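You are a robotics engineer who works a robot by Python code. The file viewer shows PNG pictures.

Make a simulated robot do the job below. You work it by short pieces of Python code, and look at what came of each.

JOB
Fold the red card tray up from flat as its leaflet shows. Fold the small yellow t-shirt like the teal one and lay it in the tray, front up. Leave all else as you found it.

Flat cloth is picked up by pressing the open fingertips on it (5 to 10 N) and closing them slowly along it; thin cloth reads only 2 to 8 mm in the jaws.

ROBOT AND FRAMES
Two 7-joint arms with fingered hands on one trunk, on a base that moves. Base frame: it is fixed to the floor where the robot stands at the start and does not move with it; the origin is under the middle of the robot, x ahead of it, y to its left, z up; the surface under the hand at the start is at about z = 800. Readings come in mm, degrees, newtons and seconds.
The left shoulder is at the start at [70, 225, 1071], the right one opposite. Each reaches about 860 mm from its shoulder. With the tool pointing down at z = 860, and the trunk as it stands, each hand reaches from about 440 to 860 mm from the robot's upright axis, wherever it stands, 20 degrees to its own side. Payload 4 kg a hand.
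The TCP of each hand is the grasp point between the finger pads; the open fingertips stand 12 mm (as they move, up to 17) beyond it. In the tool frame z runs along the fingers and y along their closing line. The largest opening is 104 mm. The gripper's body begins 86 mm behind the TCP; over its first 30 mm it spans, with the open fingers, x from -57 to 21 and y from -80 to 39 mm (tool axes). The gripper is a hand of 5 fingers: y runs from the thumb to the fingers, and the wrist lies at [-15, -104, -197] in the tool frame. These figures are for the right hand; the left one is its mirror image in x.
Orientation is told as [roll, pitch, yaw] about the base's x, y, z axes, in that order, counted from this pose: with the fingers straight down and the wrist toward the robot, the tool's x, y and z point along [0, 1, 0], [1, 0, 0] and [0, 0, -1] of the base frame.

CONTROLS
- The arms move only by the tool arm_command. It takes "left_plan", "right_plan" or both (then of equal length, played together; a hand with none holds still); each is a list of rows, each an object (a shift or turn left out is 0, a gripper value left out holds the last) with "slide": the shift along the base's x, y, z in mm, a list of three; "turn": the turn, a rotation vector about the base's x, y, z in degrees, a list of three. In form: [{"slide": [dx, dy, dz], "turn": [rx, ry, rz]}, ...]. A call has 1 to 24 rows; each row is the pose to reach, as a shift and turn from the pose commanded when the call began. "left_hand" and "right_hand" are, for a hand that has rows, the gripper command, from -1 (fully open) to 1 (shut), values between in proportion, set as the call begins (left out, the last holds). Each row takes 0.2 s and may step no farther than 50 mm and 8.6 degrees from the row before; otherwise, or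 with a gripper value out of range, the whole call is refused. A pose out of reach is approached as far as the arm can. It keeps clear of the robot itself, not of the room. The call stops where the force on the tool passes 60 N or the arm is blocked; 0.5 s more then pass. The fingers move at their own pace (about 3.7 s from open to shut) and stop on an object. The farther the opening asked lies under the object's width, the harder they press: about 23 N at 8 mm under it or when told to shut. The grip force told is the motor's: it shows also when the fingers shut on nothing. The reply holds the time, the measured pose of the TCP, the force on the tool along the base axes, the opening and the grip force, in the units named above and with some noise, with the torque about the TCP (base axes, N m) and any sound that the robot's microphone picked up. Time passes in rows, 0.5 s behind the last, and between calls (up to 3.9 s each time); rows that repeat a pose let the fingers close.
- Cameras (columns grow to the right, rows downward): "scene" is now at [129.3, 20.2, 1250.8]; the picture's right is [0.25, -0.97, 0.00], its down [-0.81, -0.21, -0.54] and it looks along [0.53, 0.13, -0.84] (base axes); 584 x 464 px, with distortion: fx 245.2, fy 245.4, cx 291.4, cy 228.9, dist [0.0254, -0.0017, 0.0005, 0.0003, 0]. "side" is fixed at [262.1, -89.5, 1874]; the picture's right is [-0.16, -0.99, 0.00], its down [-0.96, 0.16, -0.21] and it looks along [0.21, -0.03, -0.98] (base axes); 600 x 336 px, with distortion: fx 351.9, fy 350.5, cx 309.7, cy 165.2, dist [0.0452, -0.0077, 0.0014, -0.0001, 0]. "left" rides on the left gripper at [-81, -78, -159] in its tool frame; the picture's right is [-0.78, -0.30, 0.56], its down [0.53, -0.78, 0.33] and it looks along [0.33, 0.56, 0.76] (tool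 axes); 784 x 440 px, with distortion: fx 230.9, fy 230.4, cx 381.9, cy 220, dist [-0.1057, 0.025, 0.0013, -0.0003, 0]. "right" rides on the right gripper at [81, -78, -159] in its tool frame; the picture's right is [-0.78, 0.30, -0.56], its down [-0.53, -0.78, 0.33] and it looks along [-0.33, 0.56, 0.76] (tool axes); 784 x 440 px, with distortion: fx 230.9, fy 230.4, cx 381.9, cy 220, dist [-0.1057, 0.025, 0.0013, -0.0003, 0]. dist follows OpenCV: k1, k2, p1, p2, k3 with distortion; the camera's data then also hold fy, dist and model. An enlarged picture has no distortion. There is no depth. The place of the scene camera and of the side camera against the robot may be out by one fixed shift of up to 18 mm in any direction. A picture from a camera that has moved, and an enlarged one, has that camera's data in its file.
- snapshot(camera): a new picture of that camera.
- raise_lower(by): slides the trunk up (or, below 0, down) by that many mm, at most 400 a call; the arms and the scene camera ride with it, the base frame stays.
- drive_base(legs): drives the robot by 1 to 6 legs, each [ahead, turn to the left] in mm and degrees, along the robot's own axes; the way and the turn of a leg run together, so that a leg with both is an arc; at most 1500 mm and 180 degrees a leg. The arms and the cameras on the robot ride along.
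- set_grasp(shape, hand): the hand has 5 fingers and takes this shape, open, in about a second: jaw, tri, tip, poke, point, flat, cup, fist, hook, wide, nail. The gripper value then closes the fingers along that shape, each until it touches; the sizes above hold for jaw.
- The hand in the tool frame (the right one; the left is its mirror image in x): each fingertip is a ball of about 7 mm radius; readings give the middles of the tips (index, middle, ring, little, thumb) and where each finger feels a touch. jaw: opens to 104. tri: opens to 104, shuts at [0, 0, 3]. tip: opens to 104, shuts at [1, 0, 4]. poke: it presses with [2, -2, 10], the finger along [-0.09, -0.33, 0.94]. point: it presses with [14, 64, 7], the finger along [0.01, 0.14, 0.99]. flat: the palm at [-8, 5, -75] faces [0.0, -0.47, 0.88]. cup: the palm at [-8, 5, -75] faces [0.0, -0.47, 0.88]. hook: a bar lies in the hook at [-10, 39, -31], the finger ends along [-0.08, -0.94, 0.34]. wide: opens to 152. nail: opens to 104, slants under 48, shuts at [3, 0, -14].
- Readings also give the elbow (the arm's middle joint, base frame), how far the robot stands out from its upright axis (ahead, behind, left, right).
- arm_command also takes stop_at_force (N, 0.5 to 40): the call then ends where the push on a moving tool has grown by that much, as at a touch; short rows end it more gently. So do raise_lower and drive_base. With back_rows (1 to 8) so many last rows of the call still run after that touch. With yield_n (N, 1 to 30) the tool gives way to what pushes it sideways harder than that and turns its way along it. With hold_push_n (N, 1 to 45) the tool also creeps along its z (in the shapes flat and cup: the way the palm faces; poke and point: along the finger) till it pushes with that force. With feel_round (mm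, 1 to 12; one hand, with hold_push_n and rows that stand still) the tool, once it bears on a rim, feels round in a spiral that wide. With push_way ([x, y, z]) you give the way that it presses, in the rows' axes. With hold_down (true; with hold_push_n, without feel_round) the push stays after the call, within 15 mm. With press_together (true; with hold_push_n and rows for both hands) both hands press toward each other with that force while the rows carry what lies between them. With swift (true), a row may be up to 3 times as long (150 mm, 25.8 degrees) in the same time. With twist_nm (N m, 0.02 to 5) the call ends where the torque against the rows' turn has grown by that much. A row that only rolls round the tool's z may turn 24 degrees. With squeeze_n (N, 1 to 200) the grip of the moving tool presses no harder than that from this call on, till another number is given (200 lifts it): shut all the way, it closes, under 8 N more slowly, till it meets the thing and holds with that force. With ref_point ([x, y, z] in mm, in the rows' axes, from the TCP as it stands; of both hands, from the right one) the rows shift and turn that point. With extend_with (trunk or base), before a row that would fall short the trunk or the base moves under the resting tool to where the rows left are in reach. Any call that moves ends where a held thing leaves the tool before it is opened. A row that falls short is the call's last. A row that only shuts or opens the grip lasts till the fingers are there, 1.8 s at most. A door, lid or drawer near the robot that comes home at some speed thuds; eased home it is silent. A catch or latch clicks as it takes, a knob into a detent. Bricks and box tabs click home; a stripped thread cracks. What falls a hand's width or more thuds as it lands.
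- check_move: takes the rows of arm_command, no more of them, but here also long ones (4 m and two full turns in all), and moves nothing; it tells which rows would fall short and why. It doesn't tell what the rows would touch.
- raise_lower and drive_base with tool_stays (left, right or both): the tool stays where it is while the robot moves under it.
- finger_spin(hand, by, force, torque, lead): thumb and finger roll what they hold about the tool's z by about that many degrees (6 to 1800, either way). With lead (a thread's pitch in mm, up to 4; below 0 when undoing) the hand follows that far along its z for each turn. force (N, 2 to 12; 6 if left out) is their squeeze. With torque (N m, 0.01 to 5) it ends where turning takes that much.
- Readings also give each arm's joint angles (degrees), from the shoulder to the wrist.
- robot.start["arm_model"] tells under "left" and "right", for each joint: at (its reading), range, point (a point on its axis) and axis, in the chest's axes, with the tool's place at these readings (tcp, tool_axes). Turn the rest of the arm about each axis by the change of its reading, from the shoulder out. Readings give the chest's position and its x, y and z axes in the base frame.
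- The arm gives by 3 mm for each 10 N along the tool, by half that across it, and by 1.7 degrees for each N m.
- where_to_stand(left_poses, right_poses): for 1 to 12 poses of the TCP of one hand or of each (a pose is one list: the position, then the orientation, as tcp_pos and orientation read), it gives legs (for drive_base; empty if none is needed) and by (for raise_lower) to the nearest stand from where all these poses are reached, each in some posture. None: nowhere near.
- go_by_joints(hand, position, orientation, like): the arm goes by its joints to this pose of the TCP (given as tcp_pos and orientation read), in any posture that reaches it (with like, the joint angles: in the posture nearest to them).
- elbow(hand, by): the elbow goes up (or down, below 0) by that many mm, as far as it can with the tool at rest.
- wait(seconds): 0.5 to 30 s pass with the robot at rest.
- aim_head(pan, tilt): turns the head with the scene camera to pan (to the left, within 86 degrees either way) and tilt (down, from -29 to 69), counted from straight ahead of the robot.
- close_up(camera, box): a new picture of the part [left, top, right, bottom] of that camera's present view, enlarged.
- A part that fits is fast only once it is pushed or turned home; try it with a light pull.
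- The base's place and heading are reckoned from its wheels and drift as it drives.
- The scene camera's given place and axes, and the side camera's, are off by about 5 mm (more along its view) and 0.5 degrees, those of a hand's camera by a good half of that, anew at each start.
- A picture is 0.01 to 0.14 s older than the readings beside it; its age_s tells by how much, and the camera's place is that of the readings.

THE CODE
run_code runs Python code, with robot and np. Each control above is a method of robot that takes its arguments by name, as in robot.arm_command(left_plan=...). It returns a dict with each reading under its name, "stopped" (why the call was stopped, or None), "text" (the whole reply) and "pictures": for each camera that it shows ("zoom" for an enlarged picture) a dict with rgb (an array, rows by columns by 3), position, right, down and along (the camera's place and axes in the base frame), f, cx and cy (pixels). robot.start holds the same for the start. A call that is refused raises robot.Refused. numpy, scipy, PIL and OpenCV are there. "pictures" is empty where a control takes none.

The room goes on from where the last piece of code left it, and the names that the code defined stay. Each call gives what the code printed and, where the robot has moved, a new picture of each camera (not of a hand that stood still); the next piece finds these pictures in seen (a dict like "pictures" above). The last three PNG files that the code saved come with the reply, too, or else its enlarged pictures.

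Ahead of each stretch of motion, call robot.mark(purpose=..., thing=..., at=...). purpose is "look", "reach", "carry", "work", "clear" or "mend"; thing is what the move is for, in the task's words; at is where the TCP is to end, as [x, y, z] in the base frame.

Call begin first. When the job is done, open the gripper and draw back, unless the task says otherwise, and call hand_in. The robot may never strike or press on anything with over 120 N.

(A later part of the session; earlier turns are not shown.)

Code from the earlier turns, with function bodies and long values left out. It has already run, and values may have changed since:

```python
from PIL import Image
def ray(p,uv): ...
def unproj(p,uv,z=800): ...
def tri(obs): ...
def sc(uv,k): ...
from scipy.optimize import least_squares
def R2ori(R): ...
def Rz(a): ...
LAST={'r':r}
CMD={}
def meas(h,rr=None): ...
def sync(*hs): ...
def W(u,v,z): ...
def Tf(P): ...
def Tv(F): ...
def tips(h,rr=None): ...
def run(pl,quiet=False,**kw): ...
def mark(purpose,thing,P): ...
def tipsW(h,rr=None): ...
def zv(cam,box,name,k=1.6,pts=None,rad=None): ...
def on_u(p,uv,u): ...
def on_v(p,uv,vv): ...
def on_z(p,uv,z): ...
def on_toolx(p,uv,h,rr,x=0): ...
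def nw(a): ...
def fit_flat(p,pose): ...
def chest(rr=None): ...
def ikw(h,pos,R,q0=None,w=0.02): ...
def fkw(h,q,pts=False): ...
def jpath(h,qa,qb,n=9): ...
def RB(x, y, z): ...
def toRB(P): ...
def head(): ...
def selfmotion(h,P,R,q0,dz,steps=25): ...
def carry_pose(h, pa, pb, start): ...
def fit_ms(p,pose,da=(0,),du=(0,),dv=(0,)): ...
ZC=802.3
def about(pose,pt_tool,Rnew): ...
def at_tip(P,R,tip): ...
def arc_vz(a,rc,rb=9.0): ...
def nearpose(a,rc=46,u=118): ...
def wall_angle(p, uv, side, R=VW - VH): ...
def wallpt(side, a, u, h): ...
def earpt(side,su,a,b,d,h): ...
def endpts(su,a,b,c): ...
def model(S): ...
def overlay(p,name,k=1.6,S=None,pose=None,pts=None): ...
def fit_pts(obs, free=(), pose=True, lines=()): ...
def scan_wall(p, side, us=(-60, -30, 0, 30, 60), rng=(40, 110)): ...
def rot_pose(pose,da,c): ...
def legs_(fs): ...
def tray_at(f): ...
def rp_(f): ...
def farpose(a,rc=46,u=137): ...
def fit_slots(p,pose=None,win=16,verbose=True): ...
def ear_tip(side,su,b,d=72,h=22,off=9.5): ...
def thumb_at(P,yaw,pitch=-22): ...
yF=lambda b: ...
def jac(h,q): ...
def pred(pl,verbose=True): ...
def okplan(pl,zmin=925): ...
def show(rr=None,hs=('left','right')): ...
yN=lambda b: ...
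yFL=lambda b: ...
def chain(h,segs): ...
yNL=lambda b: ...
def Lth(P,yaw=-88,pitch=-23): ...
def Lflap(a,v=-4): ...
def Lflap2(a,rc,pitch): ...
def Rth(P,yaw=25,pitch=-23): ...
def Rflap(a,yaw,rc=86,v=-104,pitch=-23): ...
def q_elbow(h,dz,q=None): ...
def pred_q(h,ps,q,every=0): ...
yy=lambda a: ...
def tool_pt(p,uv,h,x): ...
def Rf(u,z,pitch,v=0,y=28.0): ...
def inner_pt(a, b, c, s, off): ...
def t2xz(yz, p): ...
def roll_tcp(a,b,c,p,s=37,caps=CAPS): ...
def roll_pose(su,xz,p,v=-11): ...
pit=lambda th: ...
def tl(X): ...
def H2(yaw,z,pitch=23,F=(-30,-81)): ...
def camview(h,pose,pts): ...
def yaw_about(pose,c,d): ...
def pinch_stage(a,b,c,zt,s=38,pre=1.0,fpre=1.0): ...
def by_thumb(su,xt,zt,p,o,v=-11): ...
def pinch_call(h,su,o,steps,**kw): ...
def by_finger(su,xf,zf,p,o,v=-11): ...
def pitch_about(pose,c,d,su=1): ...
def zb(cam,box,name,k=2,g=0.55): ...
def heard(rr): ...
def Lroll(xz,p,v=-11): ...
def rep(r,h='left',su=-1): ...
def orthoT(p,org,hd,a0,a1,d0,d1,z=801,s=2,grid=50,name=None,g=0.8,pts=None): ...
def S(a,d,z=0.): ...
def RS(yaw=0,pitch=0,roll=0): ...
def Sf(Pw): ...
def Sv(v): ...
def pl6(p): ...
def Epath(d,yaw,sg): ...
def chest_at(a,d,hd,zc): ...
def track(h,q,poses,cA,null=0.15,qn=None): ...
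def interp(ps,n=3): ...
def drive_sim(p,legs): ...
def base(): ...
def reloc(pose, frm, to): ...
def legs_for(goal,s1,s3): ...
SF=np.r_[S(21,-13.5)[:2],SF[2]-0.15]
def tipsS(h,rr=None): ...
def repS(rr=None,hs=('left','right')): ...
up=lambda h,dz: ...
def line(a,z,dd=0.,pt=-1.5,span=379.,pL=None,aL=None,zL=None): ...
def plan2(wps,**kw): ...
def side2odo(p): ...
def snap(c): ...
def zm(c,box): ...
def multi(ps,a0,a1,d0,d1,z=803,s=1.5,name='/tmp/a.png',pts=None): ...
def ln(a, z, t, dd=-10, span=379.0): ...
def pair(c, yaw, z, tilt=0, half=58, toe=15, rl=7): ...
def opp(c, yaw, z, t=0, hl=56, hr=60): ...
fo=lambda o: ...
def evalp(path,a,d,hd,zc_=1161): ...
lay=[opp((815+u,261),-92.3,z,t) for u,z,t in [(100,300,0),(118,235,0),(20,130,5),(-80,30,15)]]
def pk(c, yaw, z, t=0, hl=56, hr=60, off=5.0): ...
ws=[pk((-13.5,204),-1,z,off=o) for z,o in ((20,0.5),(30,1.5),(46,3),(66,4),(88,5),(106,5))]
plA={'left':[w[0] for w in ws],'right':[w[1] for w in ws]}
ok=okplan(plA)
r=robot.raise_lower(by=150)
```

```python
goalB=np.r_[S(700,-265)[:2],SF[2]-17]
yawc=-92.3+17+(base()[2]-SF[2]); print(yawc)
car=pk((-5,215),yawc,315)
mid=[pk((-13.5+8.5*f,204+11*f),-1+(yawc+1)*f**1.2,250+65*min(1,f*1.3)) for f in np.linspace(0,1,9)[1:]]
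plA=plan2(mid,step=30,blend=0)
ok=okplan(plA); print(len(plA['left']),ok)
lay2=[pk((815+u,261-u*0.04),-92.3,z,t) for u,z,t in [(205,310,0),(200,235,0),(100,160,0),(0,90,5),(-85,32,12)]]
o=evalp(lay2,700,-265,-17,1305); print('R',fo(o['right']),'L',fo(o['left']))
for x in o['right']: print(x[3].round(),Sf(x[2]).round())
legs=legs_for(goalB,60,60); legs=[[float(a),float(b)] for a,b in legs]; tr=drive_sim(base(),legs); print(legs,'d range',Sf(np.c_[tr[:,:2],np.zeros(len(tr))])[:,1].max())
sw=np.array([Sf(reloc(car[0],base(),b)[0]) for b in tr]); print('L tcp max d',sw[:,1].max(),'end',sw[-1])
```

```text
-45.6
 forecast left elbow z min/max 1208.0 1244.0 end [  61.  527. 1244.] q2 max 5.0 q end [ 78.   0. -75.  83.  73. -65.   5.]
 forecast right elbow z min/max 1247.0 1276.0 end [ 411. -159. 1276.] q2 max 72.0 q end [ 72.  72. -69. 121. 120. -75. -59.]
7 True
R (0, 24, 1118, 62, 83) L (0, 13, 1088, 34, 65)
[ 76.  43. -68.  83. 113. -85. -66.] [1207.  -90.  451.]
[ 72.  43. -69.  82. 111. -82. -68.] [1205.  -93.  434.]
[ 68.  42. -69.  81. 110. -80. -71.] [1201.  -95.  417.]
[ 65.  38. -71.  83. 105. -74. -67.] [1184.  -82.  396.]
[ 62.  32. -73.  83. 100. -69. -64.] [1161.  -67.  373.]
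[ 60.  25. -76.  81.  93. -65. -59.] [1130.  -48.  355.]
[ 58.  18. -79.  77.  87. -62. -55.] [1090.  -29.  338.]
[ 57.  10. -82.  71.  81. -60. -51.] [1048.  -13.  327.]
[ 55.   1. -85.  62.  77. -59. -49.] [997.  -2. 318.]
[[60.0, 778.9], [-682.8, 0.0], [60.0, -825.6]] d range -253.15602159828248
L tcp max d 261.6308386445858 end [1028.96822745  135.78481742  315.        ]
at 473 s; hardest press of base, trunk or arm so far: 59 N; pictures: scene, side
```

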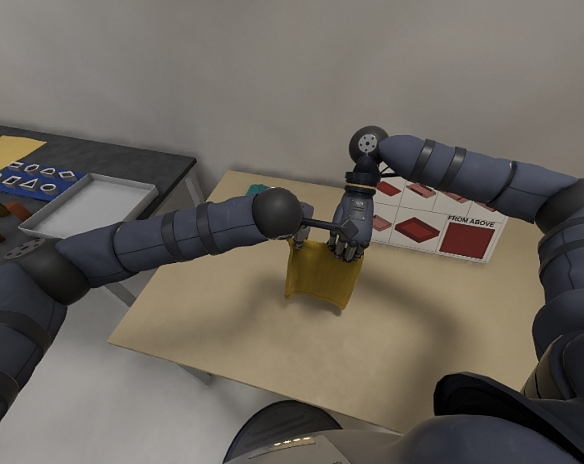

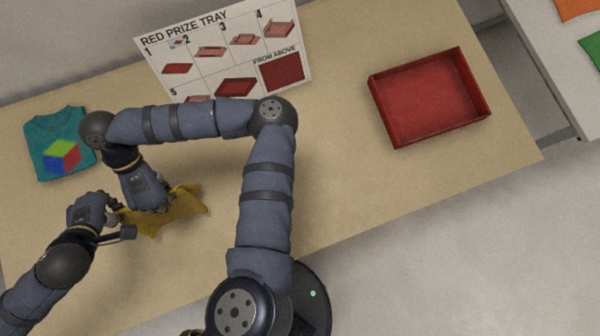

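```python
def legs_for(goal,s1,s3,x0=(80,600,-60)):
    def f(x):
        e=drive_sim(base(),[(s1,x[0]),(x[1],0),(s3,x[2])])[-1]-goal; return e*[1,1,5]
    x=least_squares(f,list(x0)).x; return [[float(s1),round(float(x[0]),1)],[round(float(x[1]),1),0.],[float(s3),round(float(x[2]),1)]]
HDL=-20; goalB=np.r_[S(725,-262)[:2],SF[2]+HDL]
o=evalp(lay2,725,-262,HDL,1305); print('R',fo(o['right']),'L',fo(o['left']))
yawc=-92.3-HDL+(base()[2]-SF[2]); print(yawc)
mid=[pk((-13.5+0*f,204+16*f),-1+(yawc+1)*f**1.2,250+65*min(1,f*1.3)) for f in np.linspace(0,1,9)[1:]]
plA=plan2(mid,step=30,blend=0,n=9)
ok=okplan(plA)
legs=legs_for(goalB,30,70,(-120,600,75)); tr=drive_sim(base(),legs); dmax=Sf(np.c_[tr[:,:2],np.zeros(len(tr))])[:,1].max(); print(legs,'d max',dmax)
sw=np.array([Sf(reloc(mid[-1][0],base(),b)[0]) for b in tr]); print('L tcp max d',sw[:,1].max(),'end',sw[-1])
if ok:
    mark('carry','yellow t-shirt',S(1020,253,310))
    r=run(plA,quiet=True); repS()
    zb('left',[280,150,560,420],'/tmp/a.png',k=1.4,g=0.7); zb('right',[240,150,500,400],'/tmp/b.png',k=1.4,g=0.7); z1=zb('scene',[220,170,440,370],'/tmp/c.png',k=1.8,g=0.7)
```

```text
R (0, 16, 1120, 57, 83) L (0, 25, 1092, 52, 73)
-42.6
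 forecast left elbow z min/max 1206.0 1244.0 end [  57.  532. 1244.] q2 max 5.0 q end [ 78.   1. -75.  84.  72. -65.   8.]
 forecast right elbow z min/max 1245.0 1273.0 end [ 417. -145. 1273.] q2 max 70.0 q end [ 73.  70. -69. 118. 121. -78. -62.]
[[30.0, -125.3], [634.7, 0.0], [70.0, 75.6]] d max -234.8758621003705
L tcp max d 269.15410863766436 end [1069.87837018  130.39867329  315.        ]
left tcp [-51.5 260.5 316.1] open 0.0 grip 23.0 F [-0.3 -1.6 -1.7] idx [-44.6 258.2 312.3] mid [-56.5 268.3 312.4] th [-59.2 249.  311.9] touch [] elb [-356.  -20.  443.]
right tcp [ 26.8 174.4 315.3] open 0.0 grip 23.6 F [-0.3  0.9 -1.4] idx [ 31.3 169.  311.2] mid [ 16.2 179.6 311. ] th [ 35.4 186.2 312.2] touch [] elb [386. 178. 471.]
stop None []
at 476 s; hardest press of base, trunk or arm so far: 59 N; pictures: scene, right, left, side, a.png, b.png, c.png
```

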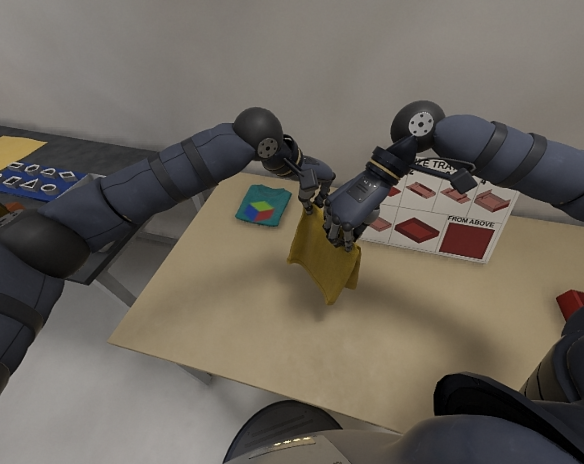

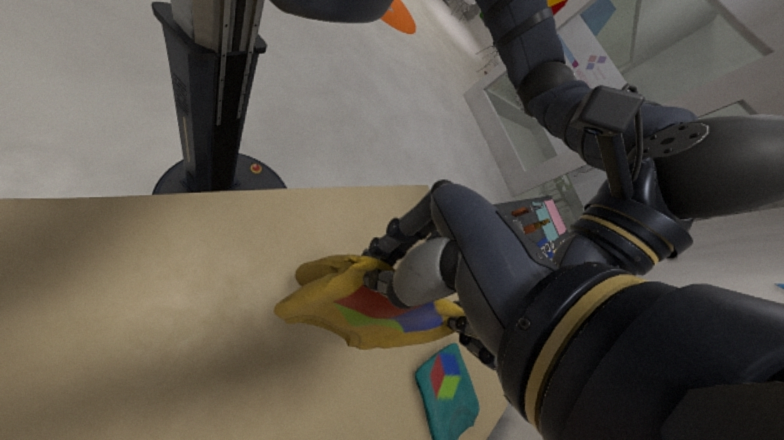

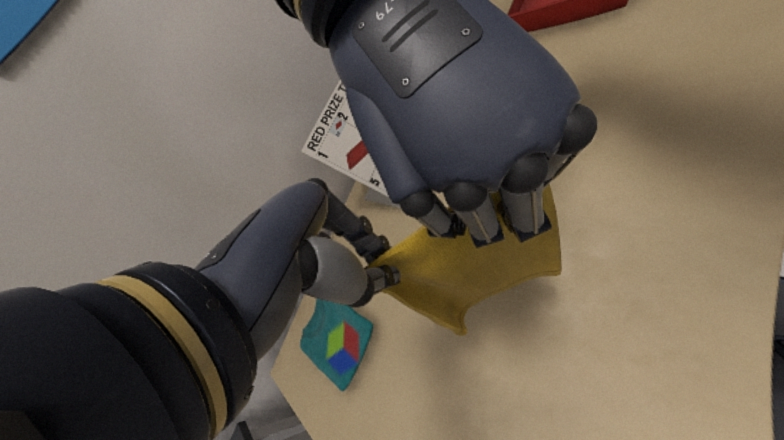

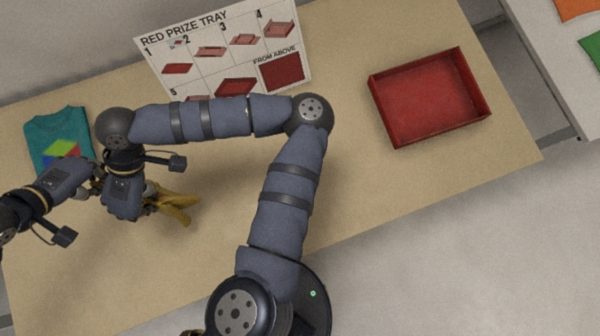

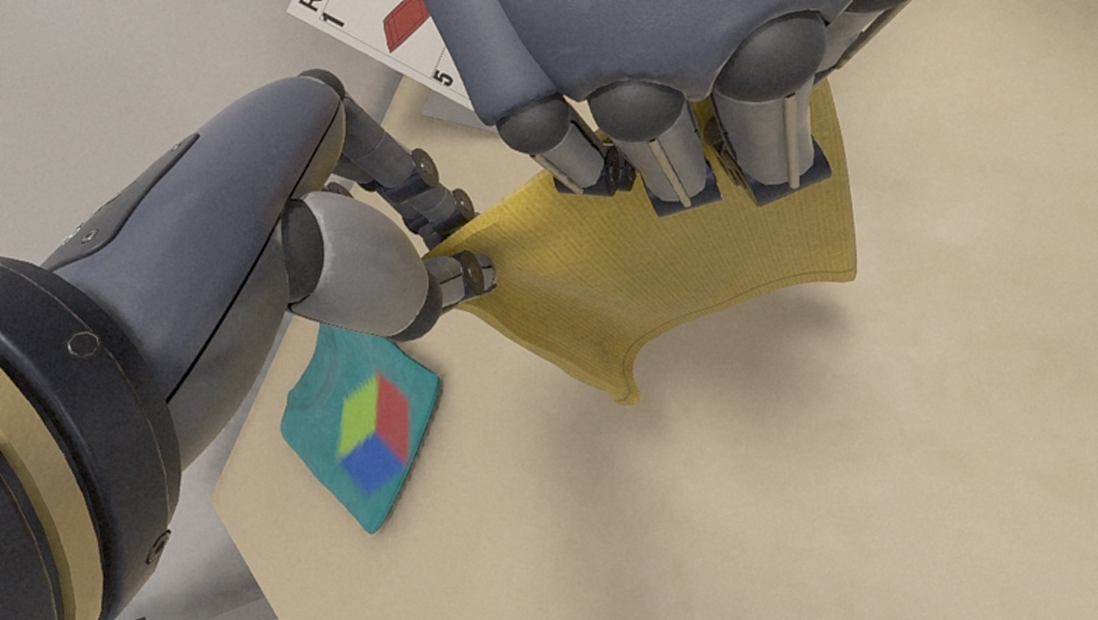

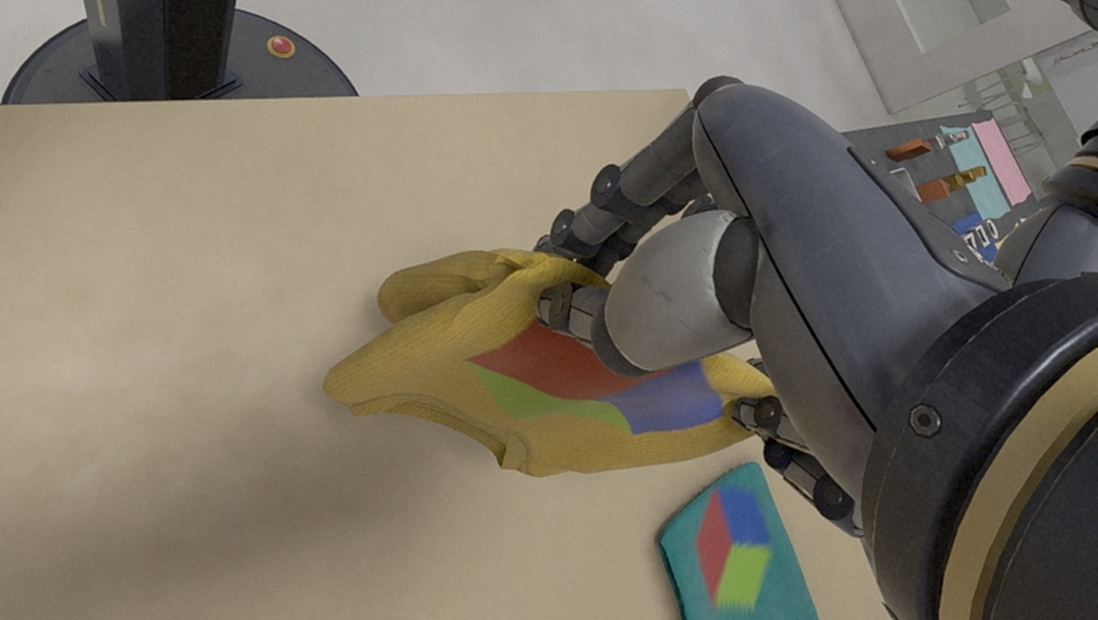

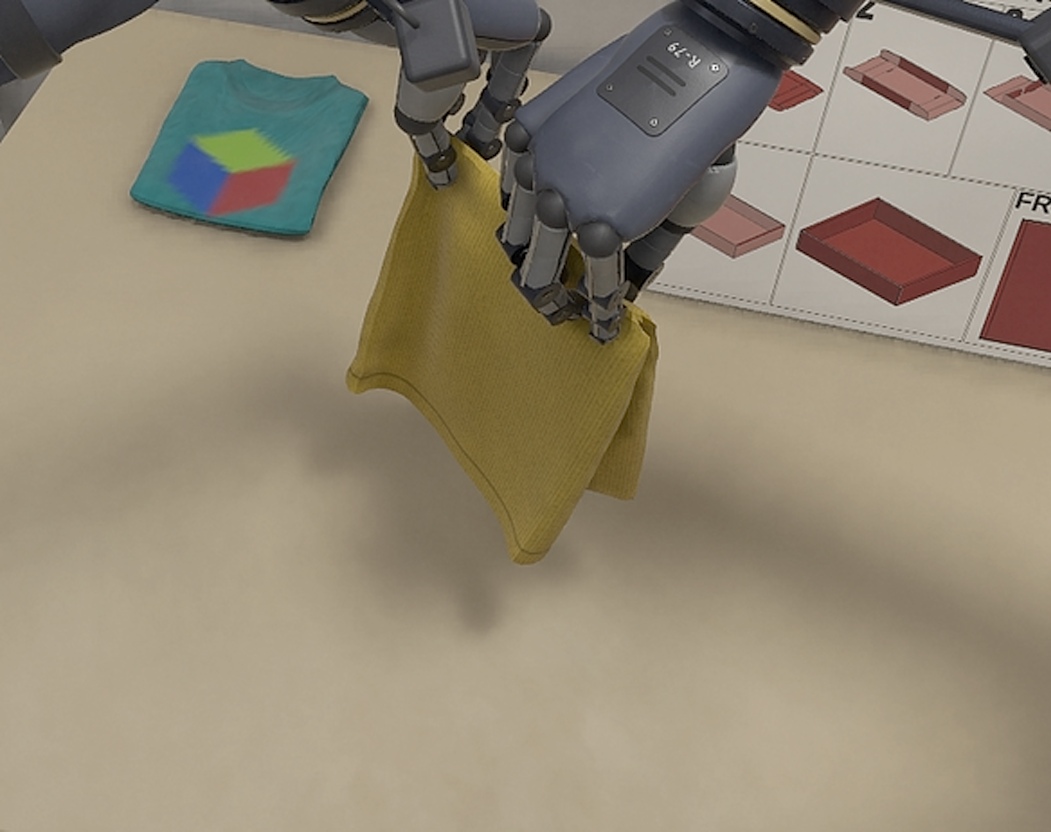

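```python
legs=legs_for(goalB,10,70,(-120,600,75)); tr=drive_sim(base(),legs); print(legs,Sf(np.c_[tr[:,:2],np.zeros(len(tr))])[:,1].max())
r=robot.drive_base(legs=legs); LAST['r']=r; sync(); repS(); print(r['robot x, y, heading'],Sf(np.r_[base()[:2],800]),r['hardest press of base, trunk or arm so far'])
z1=zb('scene',[170,150,440,370],'/tmp/c.png',k=1.8,g=0.7)
```

```text
[[10.0, -124.1], [642.7, 0.0], [70.0, 74.4]] -248.48824170031622
left tcp [1083.6   45.3  316.5] open 0.0 grip 22.9 F [-1.4  2.1 -0.8] idx [1087.    39.2  311.5] mid [1086.2   54.4  313.2] th [1070.3   43.2  312.6] touch [] elb [676. 119. 443.]
right tcp [1062.7  -69.2  316.2] open 0.0 grip 23.1 F [ 0.7  0.2 -0.6] idx [1062.   -76.2  313.6] mid [1059.6  -58.3  311.9] th [1077.2  -65.6  312.6] touch [] elb [1281. -353.  471.]
stop None []
[-5.4, -583.2, -10.1] [ 716.59545515 -332.74936541    0.        ] 59 N
at 489 s; hardest press of base, trunk or arm so far: 59 N; pictures: scene, right, left, side, c.png
```

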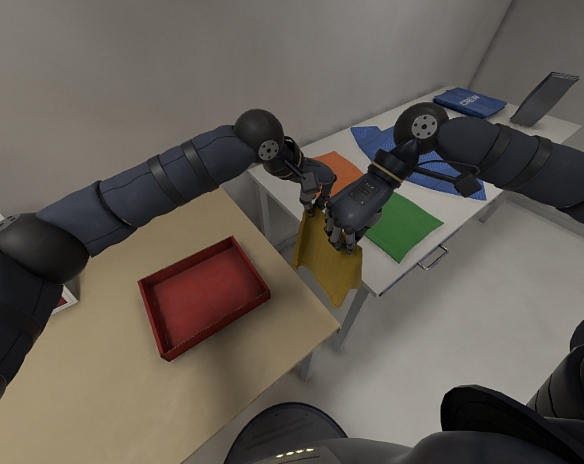

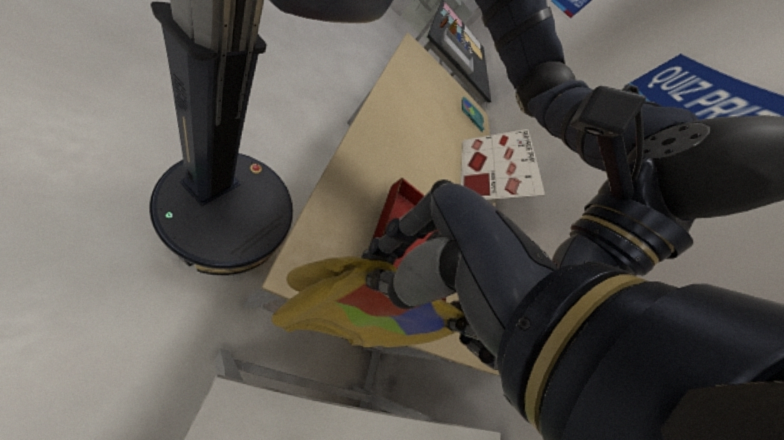

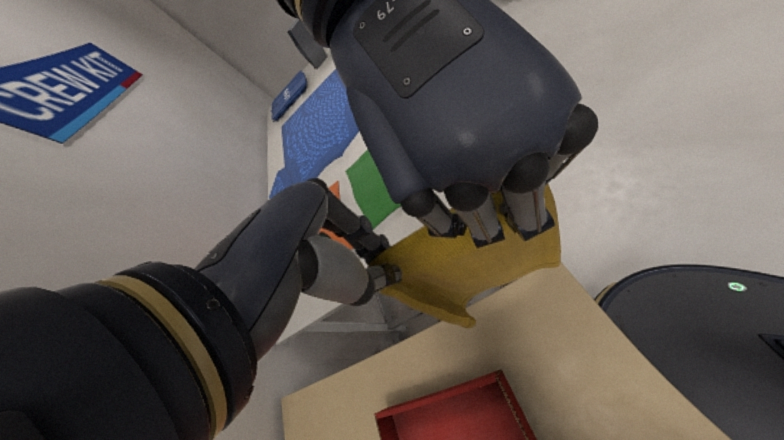

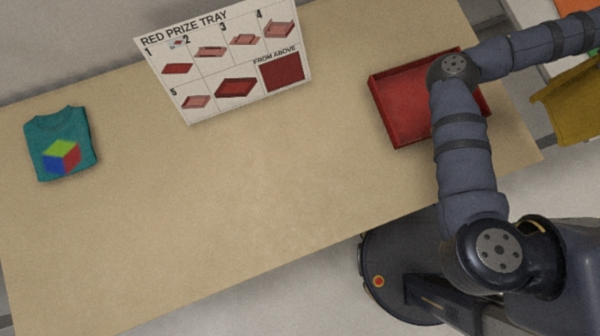

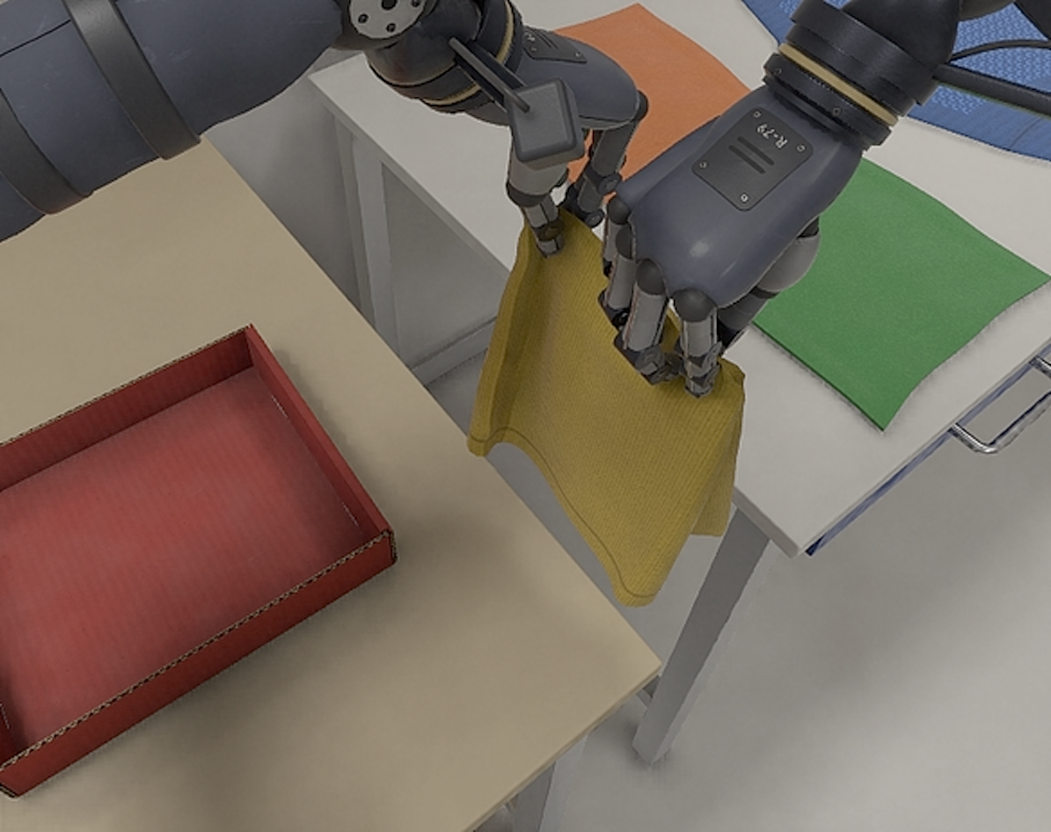

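```python
zs=zb('scene',[125,225,285,370],'/tmp/a.png',k=1.8,g=0.7)
zl=zb('left',[350,240,590,440],'/tmp/b.png',k=1.4,g=0.7)
zp=zb('scene',[280,190,380,320],'/tmp/c.png',k=1.8,g=0.7)
```

```text
at 494 s; hardest press of base, trunk or arm so far: 59 N; pictures: a.png, b.png, c.png
```

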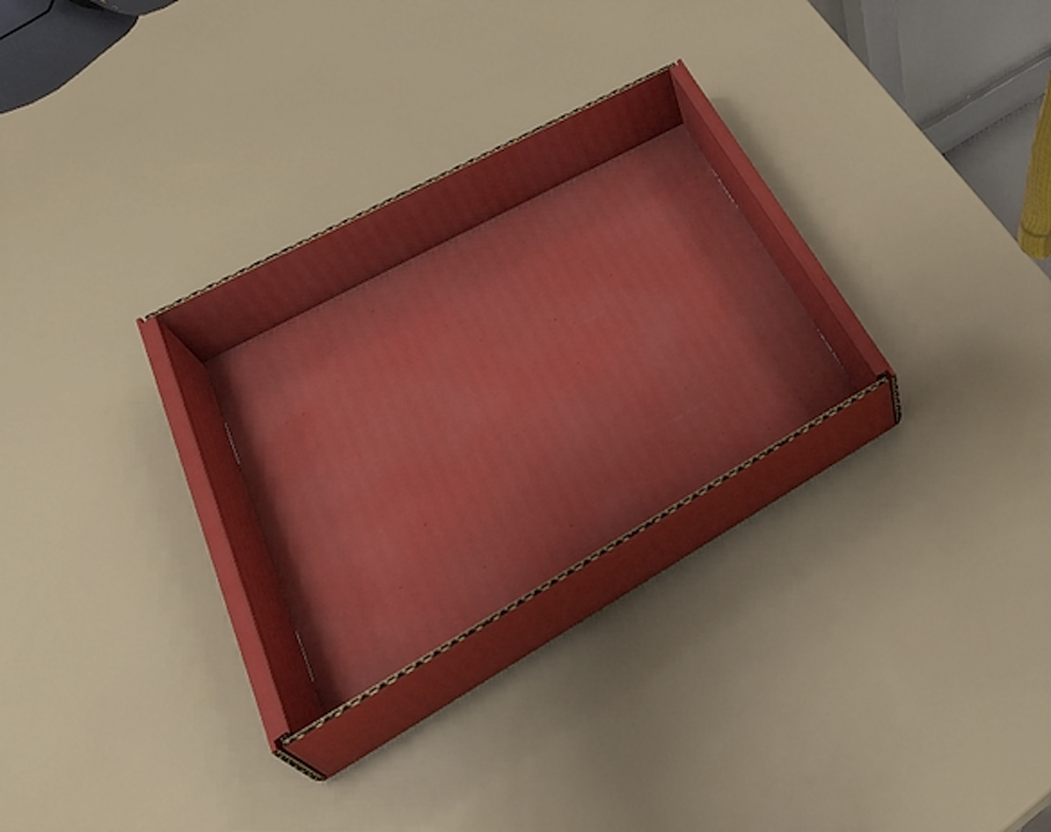

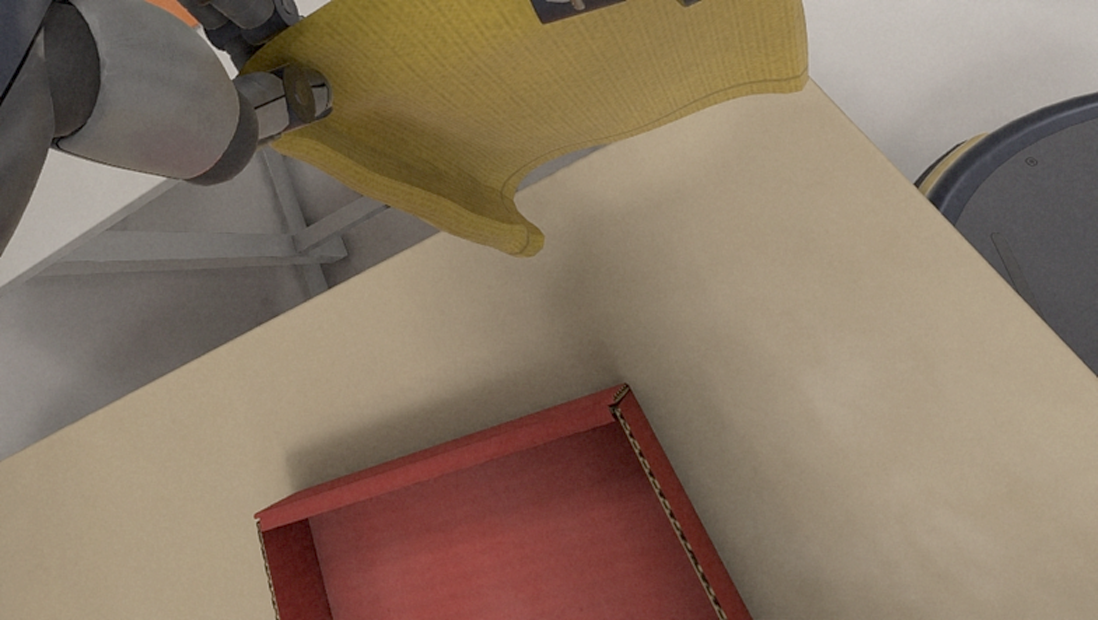

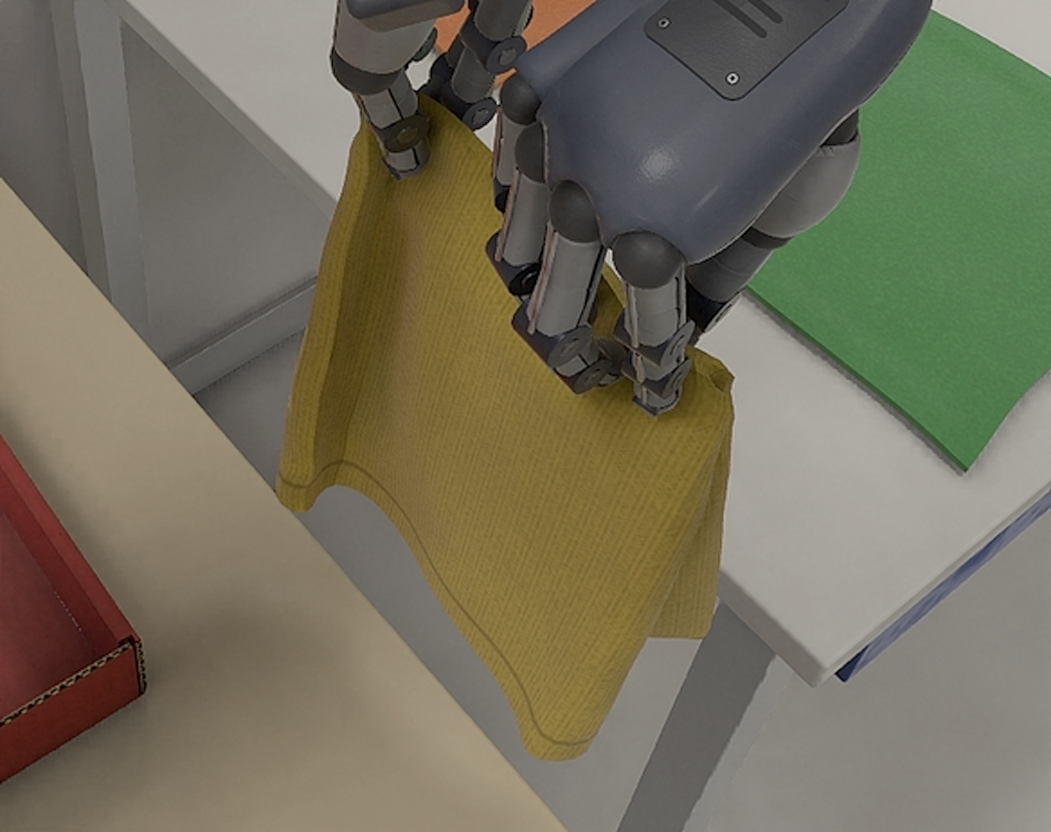

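```python
cn=unproj(zs,[sc(q,1.8) for q in ((138,321),(681,61),(894,373),(273,750))],856.)
ev=((cn[0]+cn[1])-(cn[2]+cn[3]))[:2]; eu=((cn[1]+cn[2])-(cn[0]+cn[3]))[:2]
TP=np.r_[cn.mean(0)[:2],(np.degrees(np.arctan2(ev[1],ev[0]))+np.degrees(np.arctan2(eu[1],eu[0]))+90)/2]
print(TP,Tf(cn).round(1))
print('left cam corners',Tf(unproj(zl,[sc((256,516),1.4),sc((610,405),1.4)],856.)).round(1), Tf(unproj(zl,[sc((628,384),1.4)],800.5)).round(1))
print('scene bottom',Tf(unproj(zs,[sc((321,781),1.8),sc((899,422),1.8)],800.5)).round(1))
for nm,a,b in (('far hem corner',(295,508),(535,252)),('near hem corner',(550,758),(805,85)),('hem bend',(345,486),(517,190))):
    X,e=tri([(zp,sc(a,1.8)),(zl,sc(b,1.4))]); print(nm,Tf(X).round(),e)
print('L',Tf(CMD['left'][0]),'R',Tf(CMD['right'][0]),R2ori(CMD['left'][1]),'base',Tf(np.r_[base()[:2],802]),base()[2]-TP[2])
# put the table frame where the tray says it is
SFold=SF.copy(); an=TP[2]+2.3; SF=np.r_[0,0,an]; SF[:2]=TP[:2]-S(815,261)[:2]; print(SFold,SF,Sf(np.r_[base()[:2],800]))
def tp(u,v,z,t=0,**kw):
    c=Sf(W(u,v,0)); return pk((c[0],c[1]),-92.3,z+2.3,t,**kw)
lay2=[tp(u,v,z,t) for u,v,z,t in [(215,25,300,0),(210,25,235,0),(100,0,160,0),(0,0,90,5),(-85,0,32,12)]]
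bs=Sf(np.r_[base()[:2],800]); hd=base()[2]-SF[2]
for fw in (0,50,80,110):
    o=evalp(lay2,bs[0]-fw*np.sin(np.radians(hd)),bs[1]+fw*np.cos(np.radians(hd)),hd,1305); print(fw,'R',fo(o['right']),'L',fo(o['left']))
print(okplan(plan2(lay2)))
```

```text
[ 533.0152386  -563.07097956    8.40678032] [[-149.3  119.5   53.7]
 [ 149.2  119.    53.7]
 [ 149.4 -119.1   53.7]
 [-149.3 -119.4   53.7]]
left cam corners [[ 149.9  124.7   53.7]
 [ 148.2 -111.    53.7]] [ 149.2 -112.9   -1.8]
scene bottom [[-149.8 -118.2   -1.8]
 [ 148.6 -118.4   -1.8]]
far hem corner [ 221. -129.  112.] [4.3, 4.3]
near hem corner [ 242. -272.  100.] [4.4, 4.4]
hem bend [ 249. -132.  106.] [1.5, 1.5]
L [ 276.07061812 -128.7603143   314.2       ] R [ 264.60737507 -244.62939585  313.9       ] [ -0.2  -1.5 -82.3] base [-5.88036251e+01 -5.35572852e+02 -3.00000000e-01] -18.50678031516047
[156.27258822 190.16483029  13.1       ] [125.14597539 189.25120151  10.70678032] [ 734.75024875 -271.78149747    0.        ]
0 R (0, 12, 1125, 51, 78) L (0, 22, 1094, 39, 72)
50 R (0, 16, 1111, 65, 92) L (0, 31, 1105, 62, 86)
80 R (0, 18, 1103, 71, 99) L (0, 35, 1116, 72, 93)
110 R (0, 19, 1094, 77, 105) L (0, 38, 1130, 81, 100)
 forecast left elbow z min/max 1107.0 1252.0 end [ 306. -202. 1107.] q2 max 41.0 q end [ 37.  41. -54.  67. 110. -50. -80.]
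 forecast right elbow z min/max 1140.0 1265.0 end [ 312. -787. 1140.] q2 max 65.0 q end [ 59. -11. -94.  52.  84. -55. -50.]
True
at 494 s; hardest press of base, trunk or arm so far: 59 N; pictures: scene, side
```

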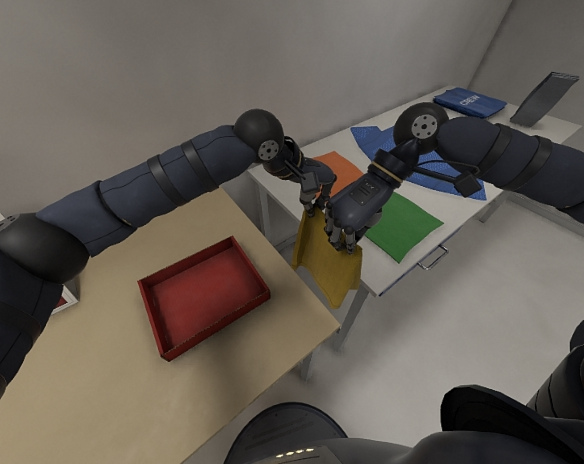

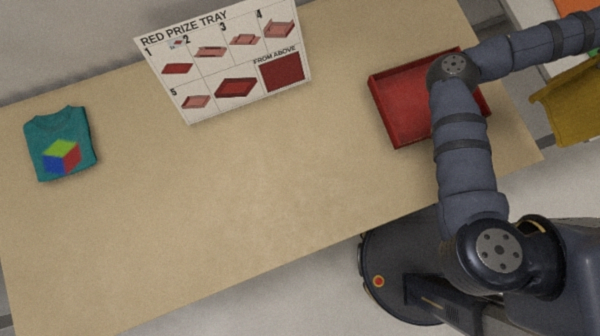

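```python
TP[:2]=W(0,3,0)[:2]
def on_tool(p,uv,h,xt):
    Pt,Rt=meas(h); o=Rt.T@(np.array(p['position'])-Pt); v=Rt.T@ray(p,[uv])[0]; return (o+v*(xt-o[0])/v[0]).round(0)
for nm,uv,xt in (('idx PIP',(675,345),15),('idx DIP',(675,385),14),('mid PIP',(568,345),-2),('mid DIP',(590,375),-3),('idx knuckle',(645,258),10),('mid knuckle',(572,208),-10)):
    print('R',nm,on_tool(zp,sc(uv,1.8),'right',xt))
for nm,uv,xt in (('thumb IP',(405,135),-8),('thumb MCP',(365,72),-2),('thumb bulge',(370,35),-2)):
    print('L',nm,on_tool(zp,sc(uv,1.8),'left',xt))
pl_=snap('left')
for nm,uv,xt in (('thumb IP disc',(380,278),-8),('thumb MCP',(358,288),-3),('MCP outer',(358,305),-3),('bulge outer',(330,302),-3),('bulge outer2',(305,292),-3)):
    print('L cam',nm,on_tool(pl_,uv,'left',xt))
zb('left',[280,200,420,330],'/tmp/a.png',k=1.4,g=0.7)
```

```text
R idx PIP [ 15.   1. -22.]
R idx DIP [14. -8.  4.]
R mid PIP [ -2.  26. -22.]
R mid DIP [-3. 11.  5.]
R idx knuckle [ 10.  20. -67.]
R mid knuckle [-10.  29. -73.]
L thumb IP [ -8. -13.  -5.]
L thumb MCP [ -2. -26. -36.]
L thumb bulge [ -2. -24. -51.]
L cam thumb IP disc [ -8. -24. -29.]
L cam thumb MCP [ -3. -32. -50.]
L cam MCP outer [ -3. -43. -54.]
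L cam bulge outer [ -3. -43. -76.]
L cam bulge outer2 [ -3. -39. -91.]
at 494 s; hardest press of base, trunk or arm so far: 59 N; pictures: a.png
```

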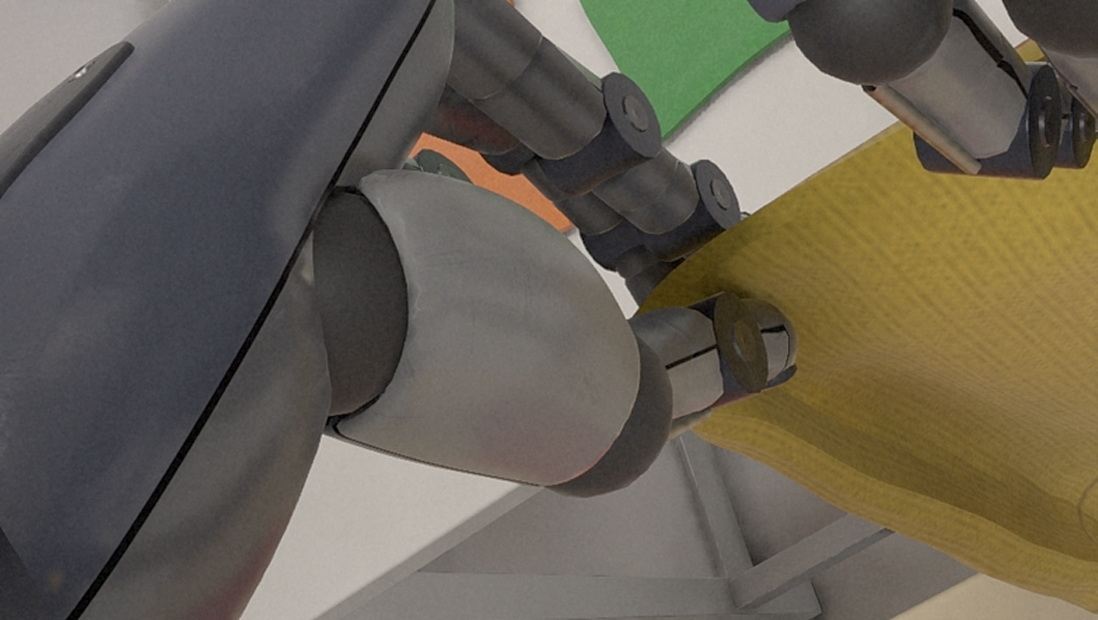

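```python
way=[tp(u,v,z,t) for u,v,z,t in [(228,18,298,0),(212,24,252,0),(165,18,210,0),(100,6,186,0),(48,-1,156,2)]]
plA=plan2(way,step=28,blend=22)
ok=okplan(plA); print(len(plA['left']),ok)
def repT(rr=None):
    rr=LAST['r'] if rr is None else rr
    for h in ('left','right'):
        t=tips(h,rr).round(1); print(h,'tcp',Tf(meas(h,rr)[0]).round(1),'open',rr[h+'_opening'],'grip',rr[h+'_gripper_force'],'F',Tv(rr[h+'_force']).round(1),'idx',t[0],'little',t[3],'th',t[4],'touch',rr.get(h+'_touch'))
    print('stop',rr['stopped'],heard(rr))
if ok:
    mark('carry','yellow t-shirt: lay it in the tray',tp(-84,-2,30,6)[1][0])
    r=run(plA,quiet=True); repT()
    zs=zb('scene',[125,190,325,370],'/tmp/a.png',k=1.8,g=0.7); zb('right',[200,150,520,420],'/tmp/b.png',k=1.4,g=0.7); zb('left',[280,130,600,420],'/tmp/c.png',k=1.4,g=0.7)
```

```text
forecast left elbow z min/max 1161.0 1255.0 end [ 382. -265. 1161.] q2 max 32.0 q end [ 58.  32. -66.  77.  87. -56. -39.]
 forecast right elbow z min/max 1183.0 1267.0 end [ 307. -945. 1183.] q2 max 66.0 q end [ 67.  17. -83.  80.  97. -63. -54.]
18 True
left tcp [ 52.5  55.1 156.3] open 0.0 grip 23.2 F [ 0.7 -1.1 -1.7] idx [ 56.6  49.5 151.4] little [ 52.5  97.9 167.8] th [ 39.5  51.8 151.9] touch None
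right tcp [ 41.8 -60.9 155.3] open 0.0 grip 22.9 F [ 1.3  1.  -1.3] idx [ 41.8 -67.9 152.7] little [ 39.4 -19.  167.8] th [ 56.  -56.  152.1] touch None
stop None []
at 499 s; hardest press of base, trunk or arm so far: 59 N; pictures: scene, right, left, side, a.png, b.png, c.png
```

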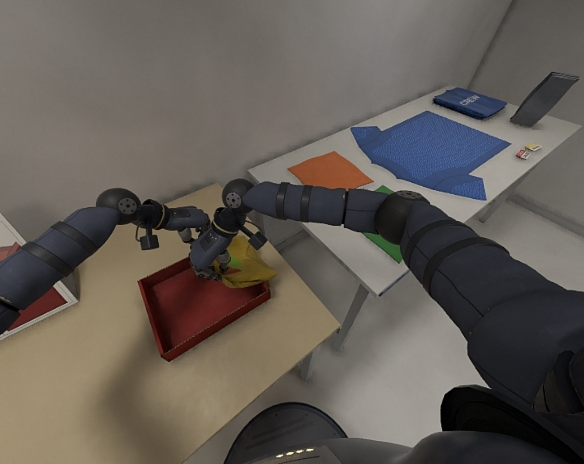

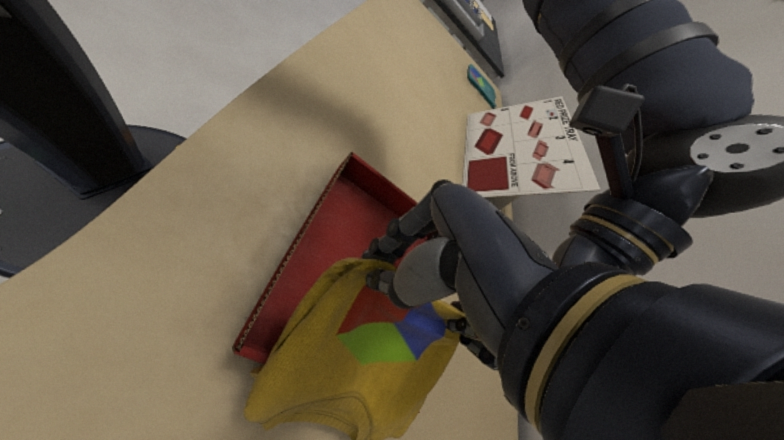

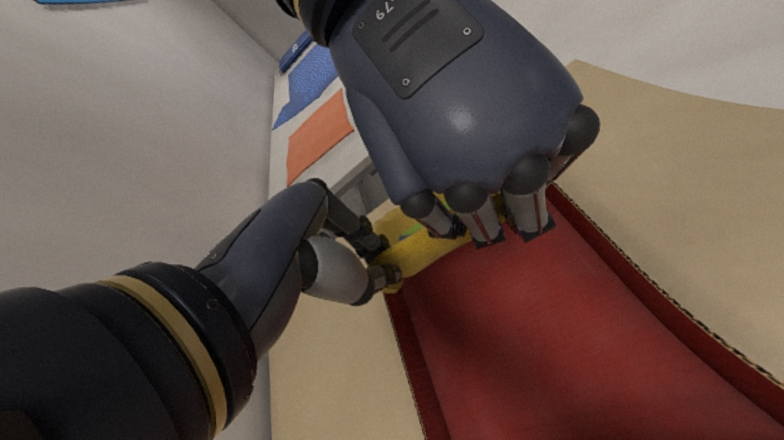

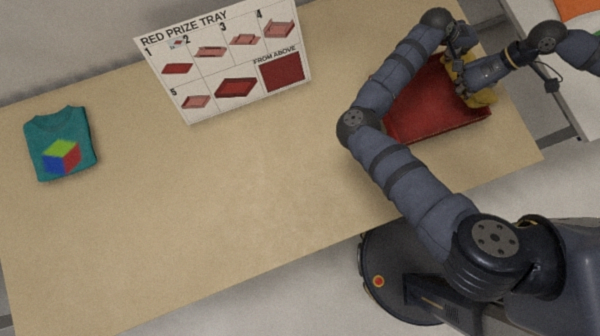

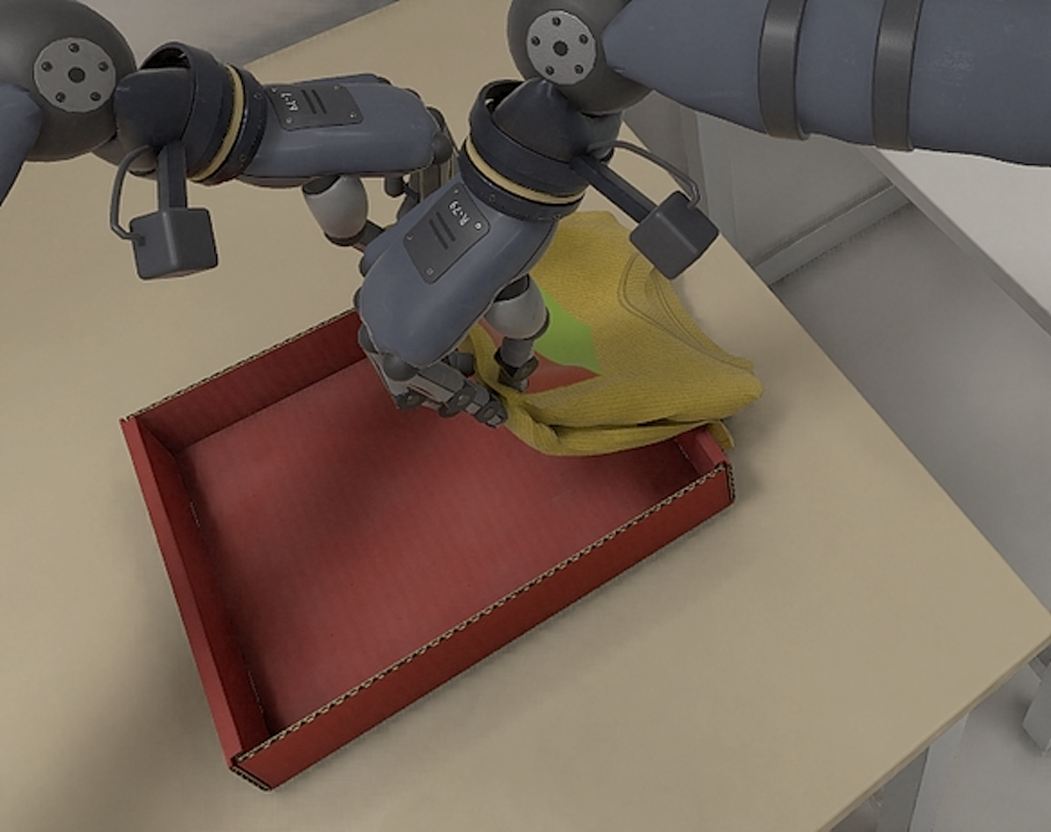

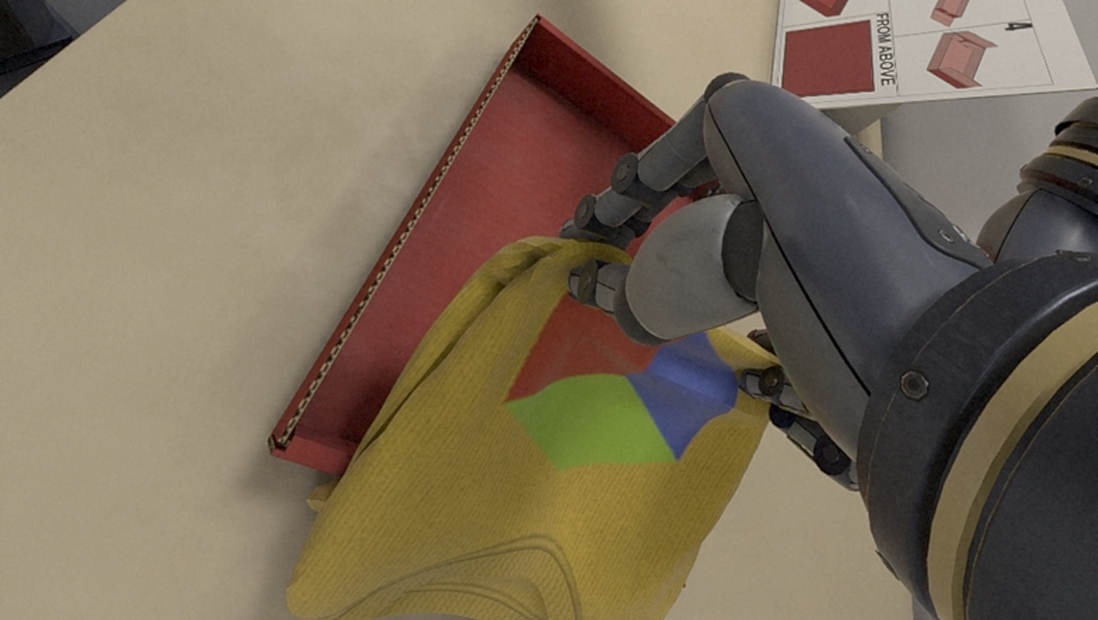

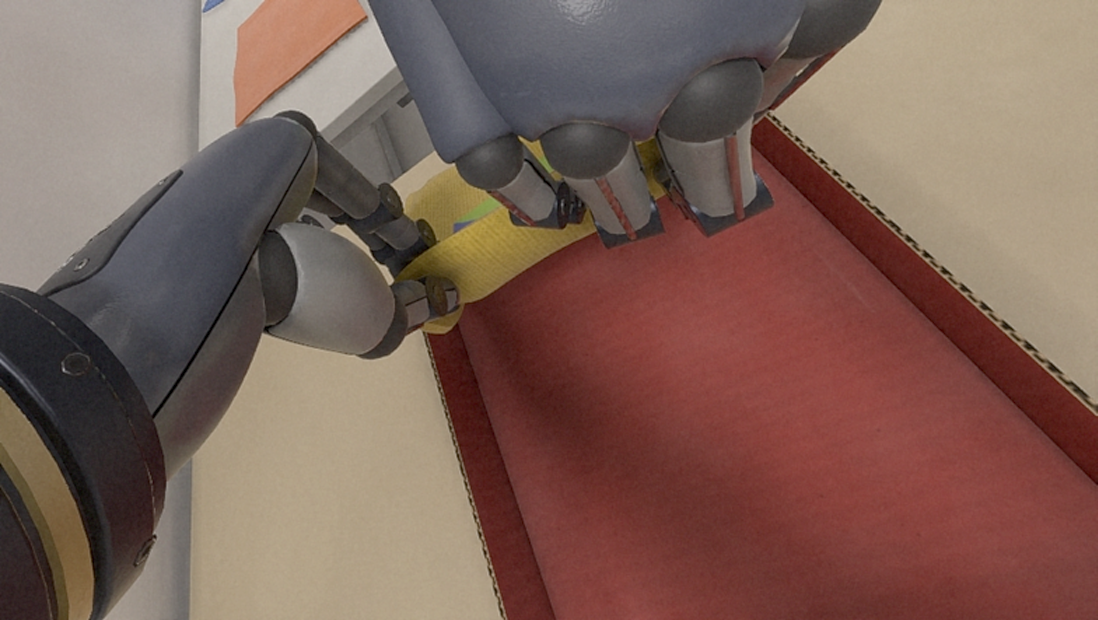

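```python
def multiT(ps,u0,u1,v0,v1,z,s=2.0,name='/tmp/a.png'):
    ims=[]
    for p in ps:
        orthoT(p,TP[:2],TP[2],u0,u1,v0,v1,z=ZC+z,s=s,name='/tmp/_t.png'); ims.append(np.array(Image.open('/tmp/_t.png')))
    Image.fromarray(np.hstack(ims)).save(name)
multiT([zs,snap('right'),zm('side',[400,20,520,140])],20,250,-150,150,62,s=2,name='/tmp/a.png')
overlay(zs,'/tmp/b.png',k=1.8)
zb('left',[360,195,430,310],'/tmp/c.png',k=1.4,g=0.7)
```

```text
at 499 s; hardest press of base, trunk or arm so far: 59 N; pictures: a.png, b.png, c.png
```

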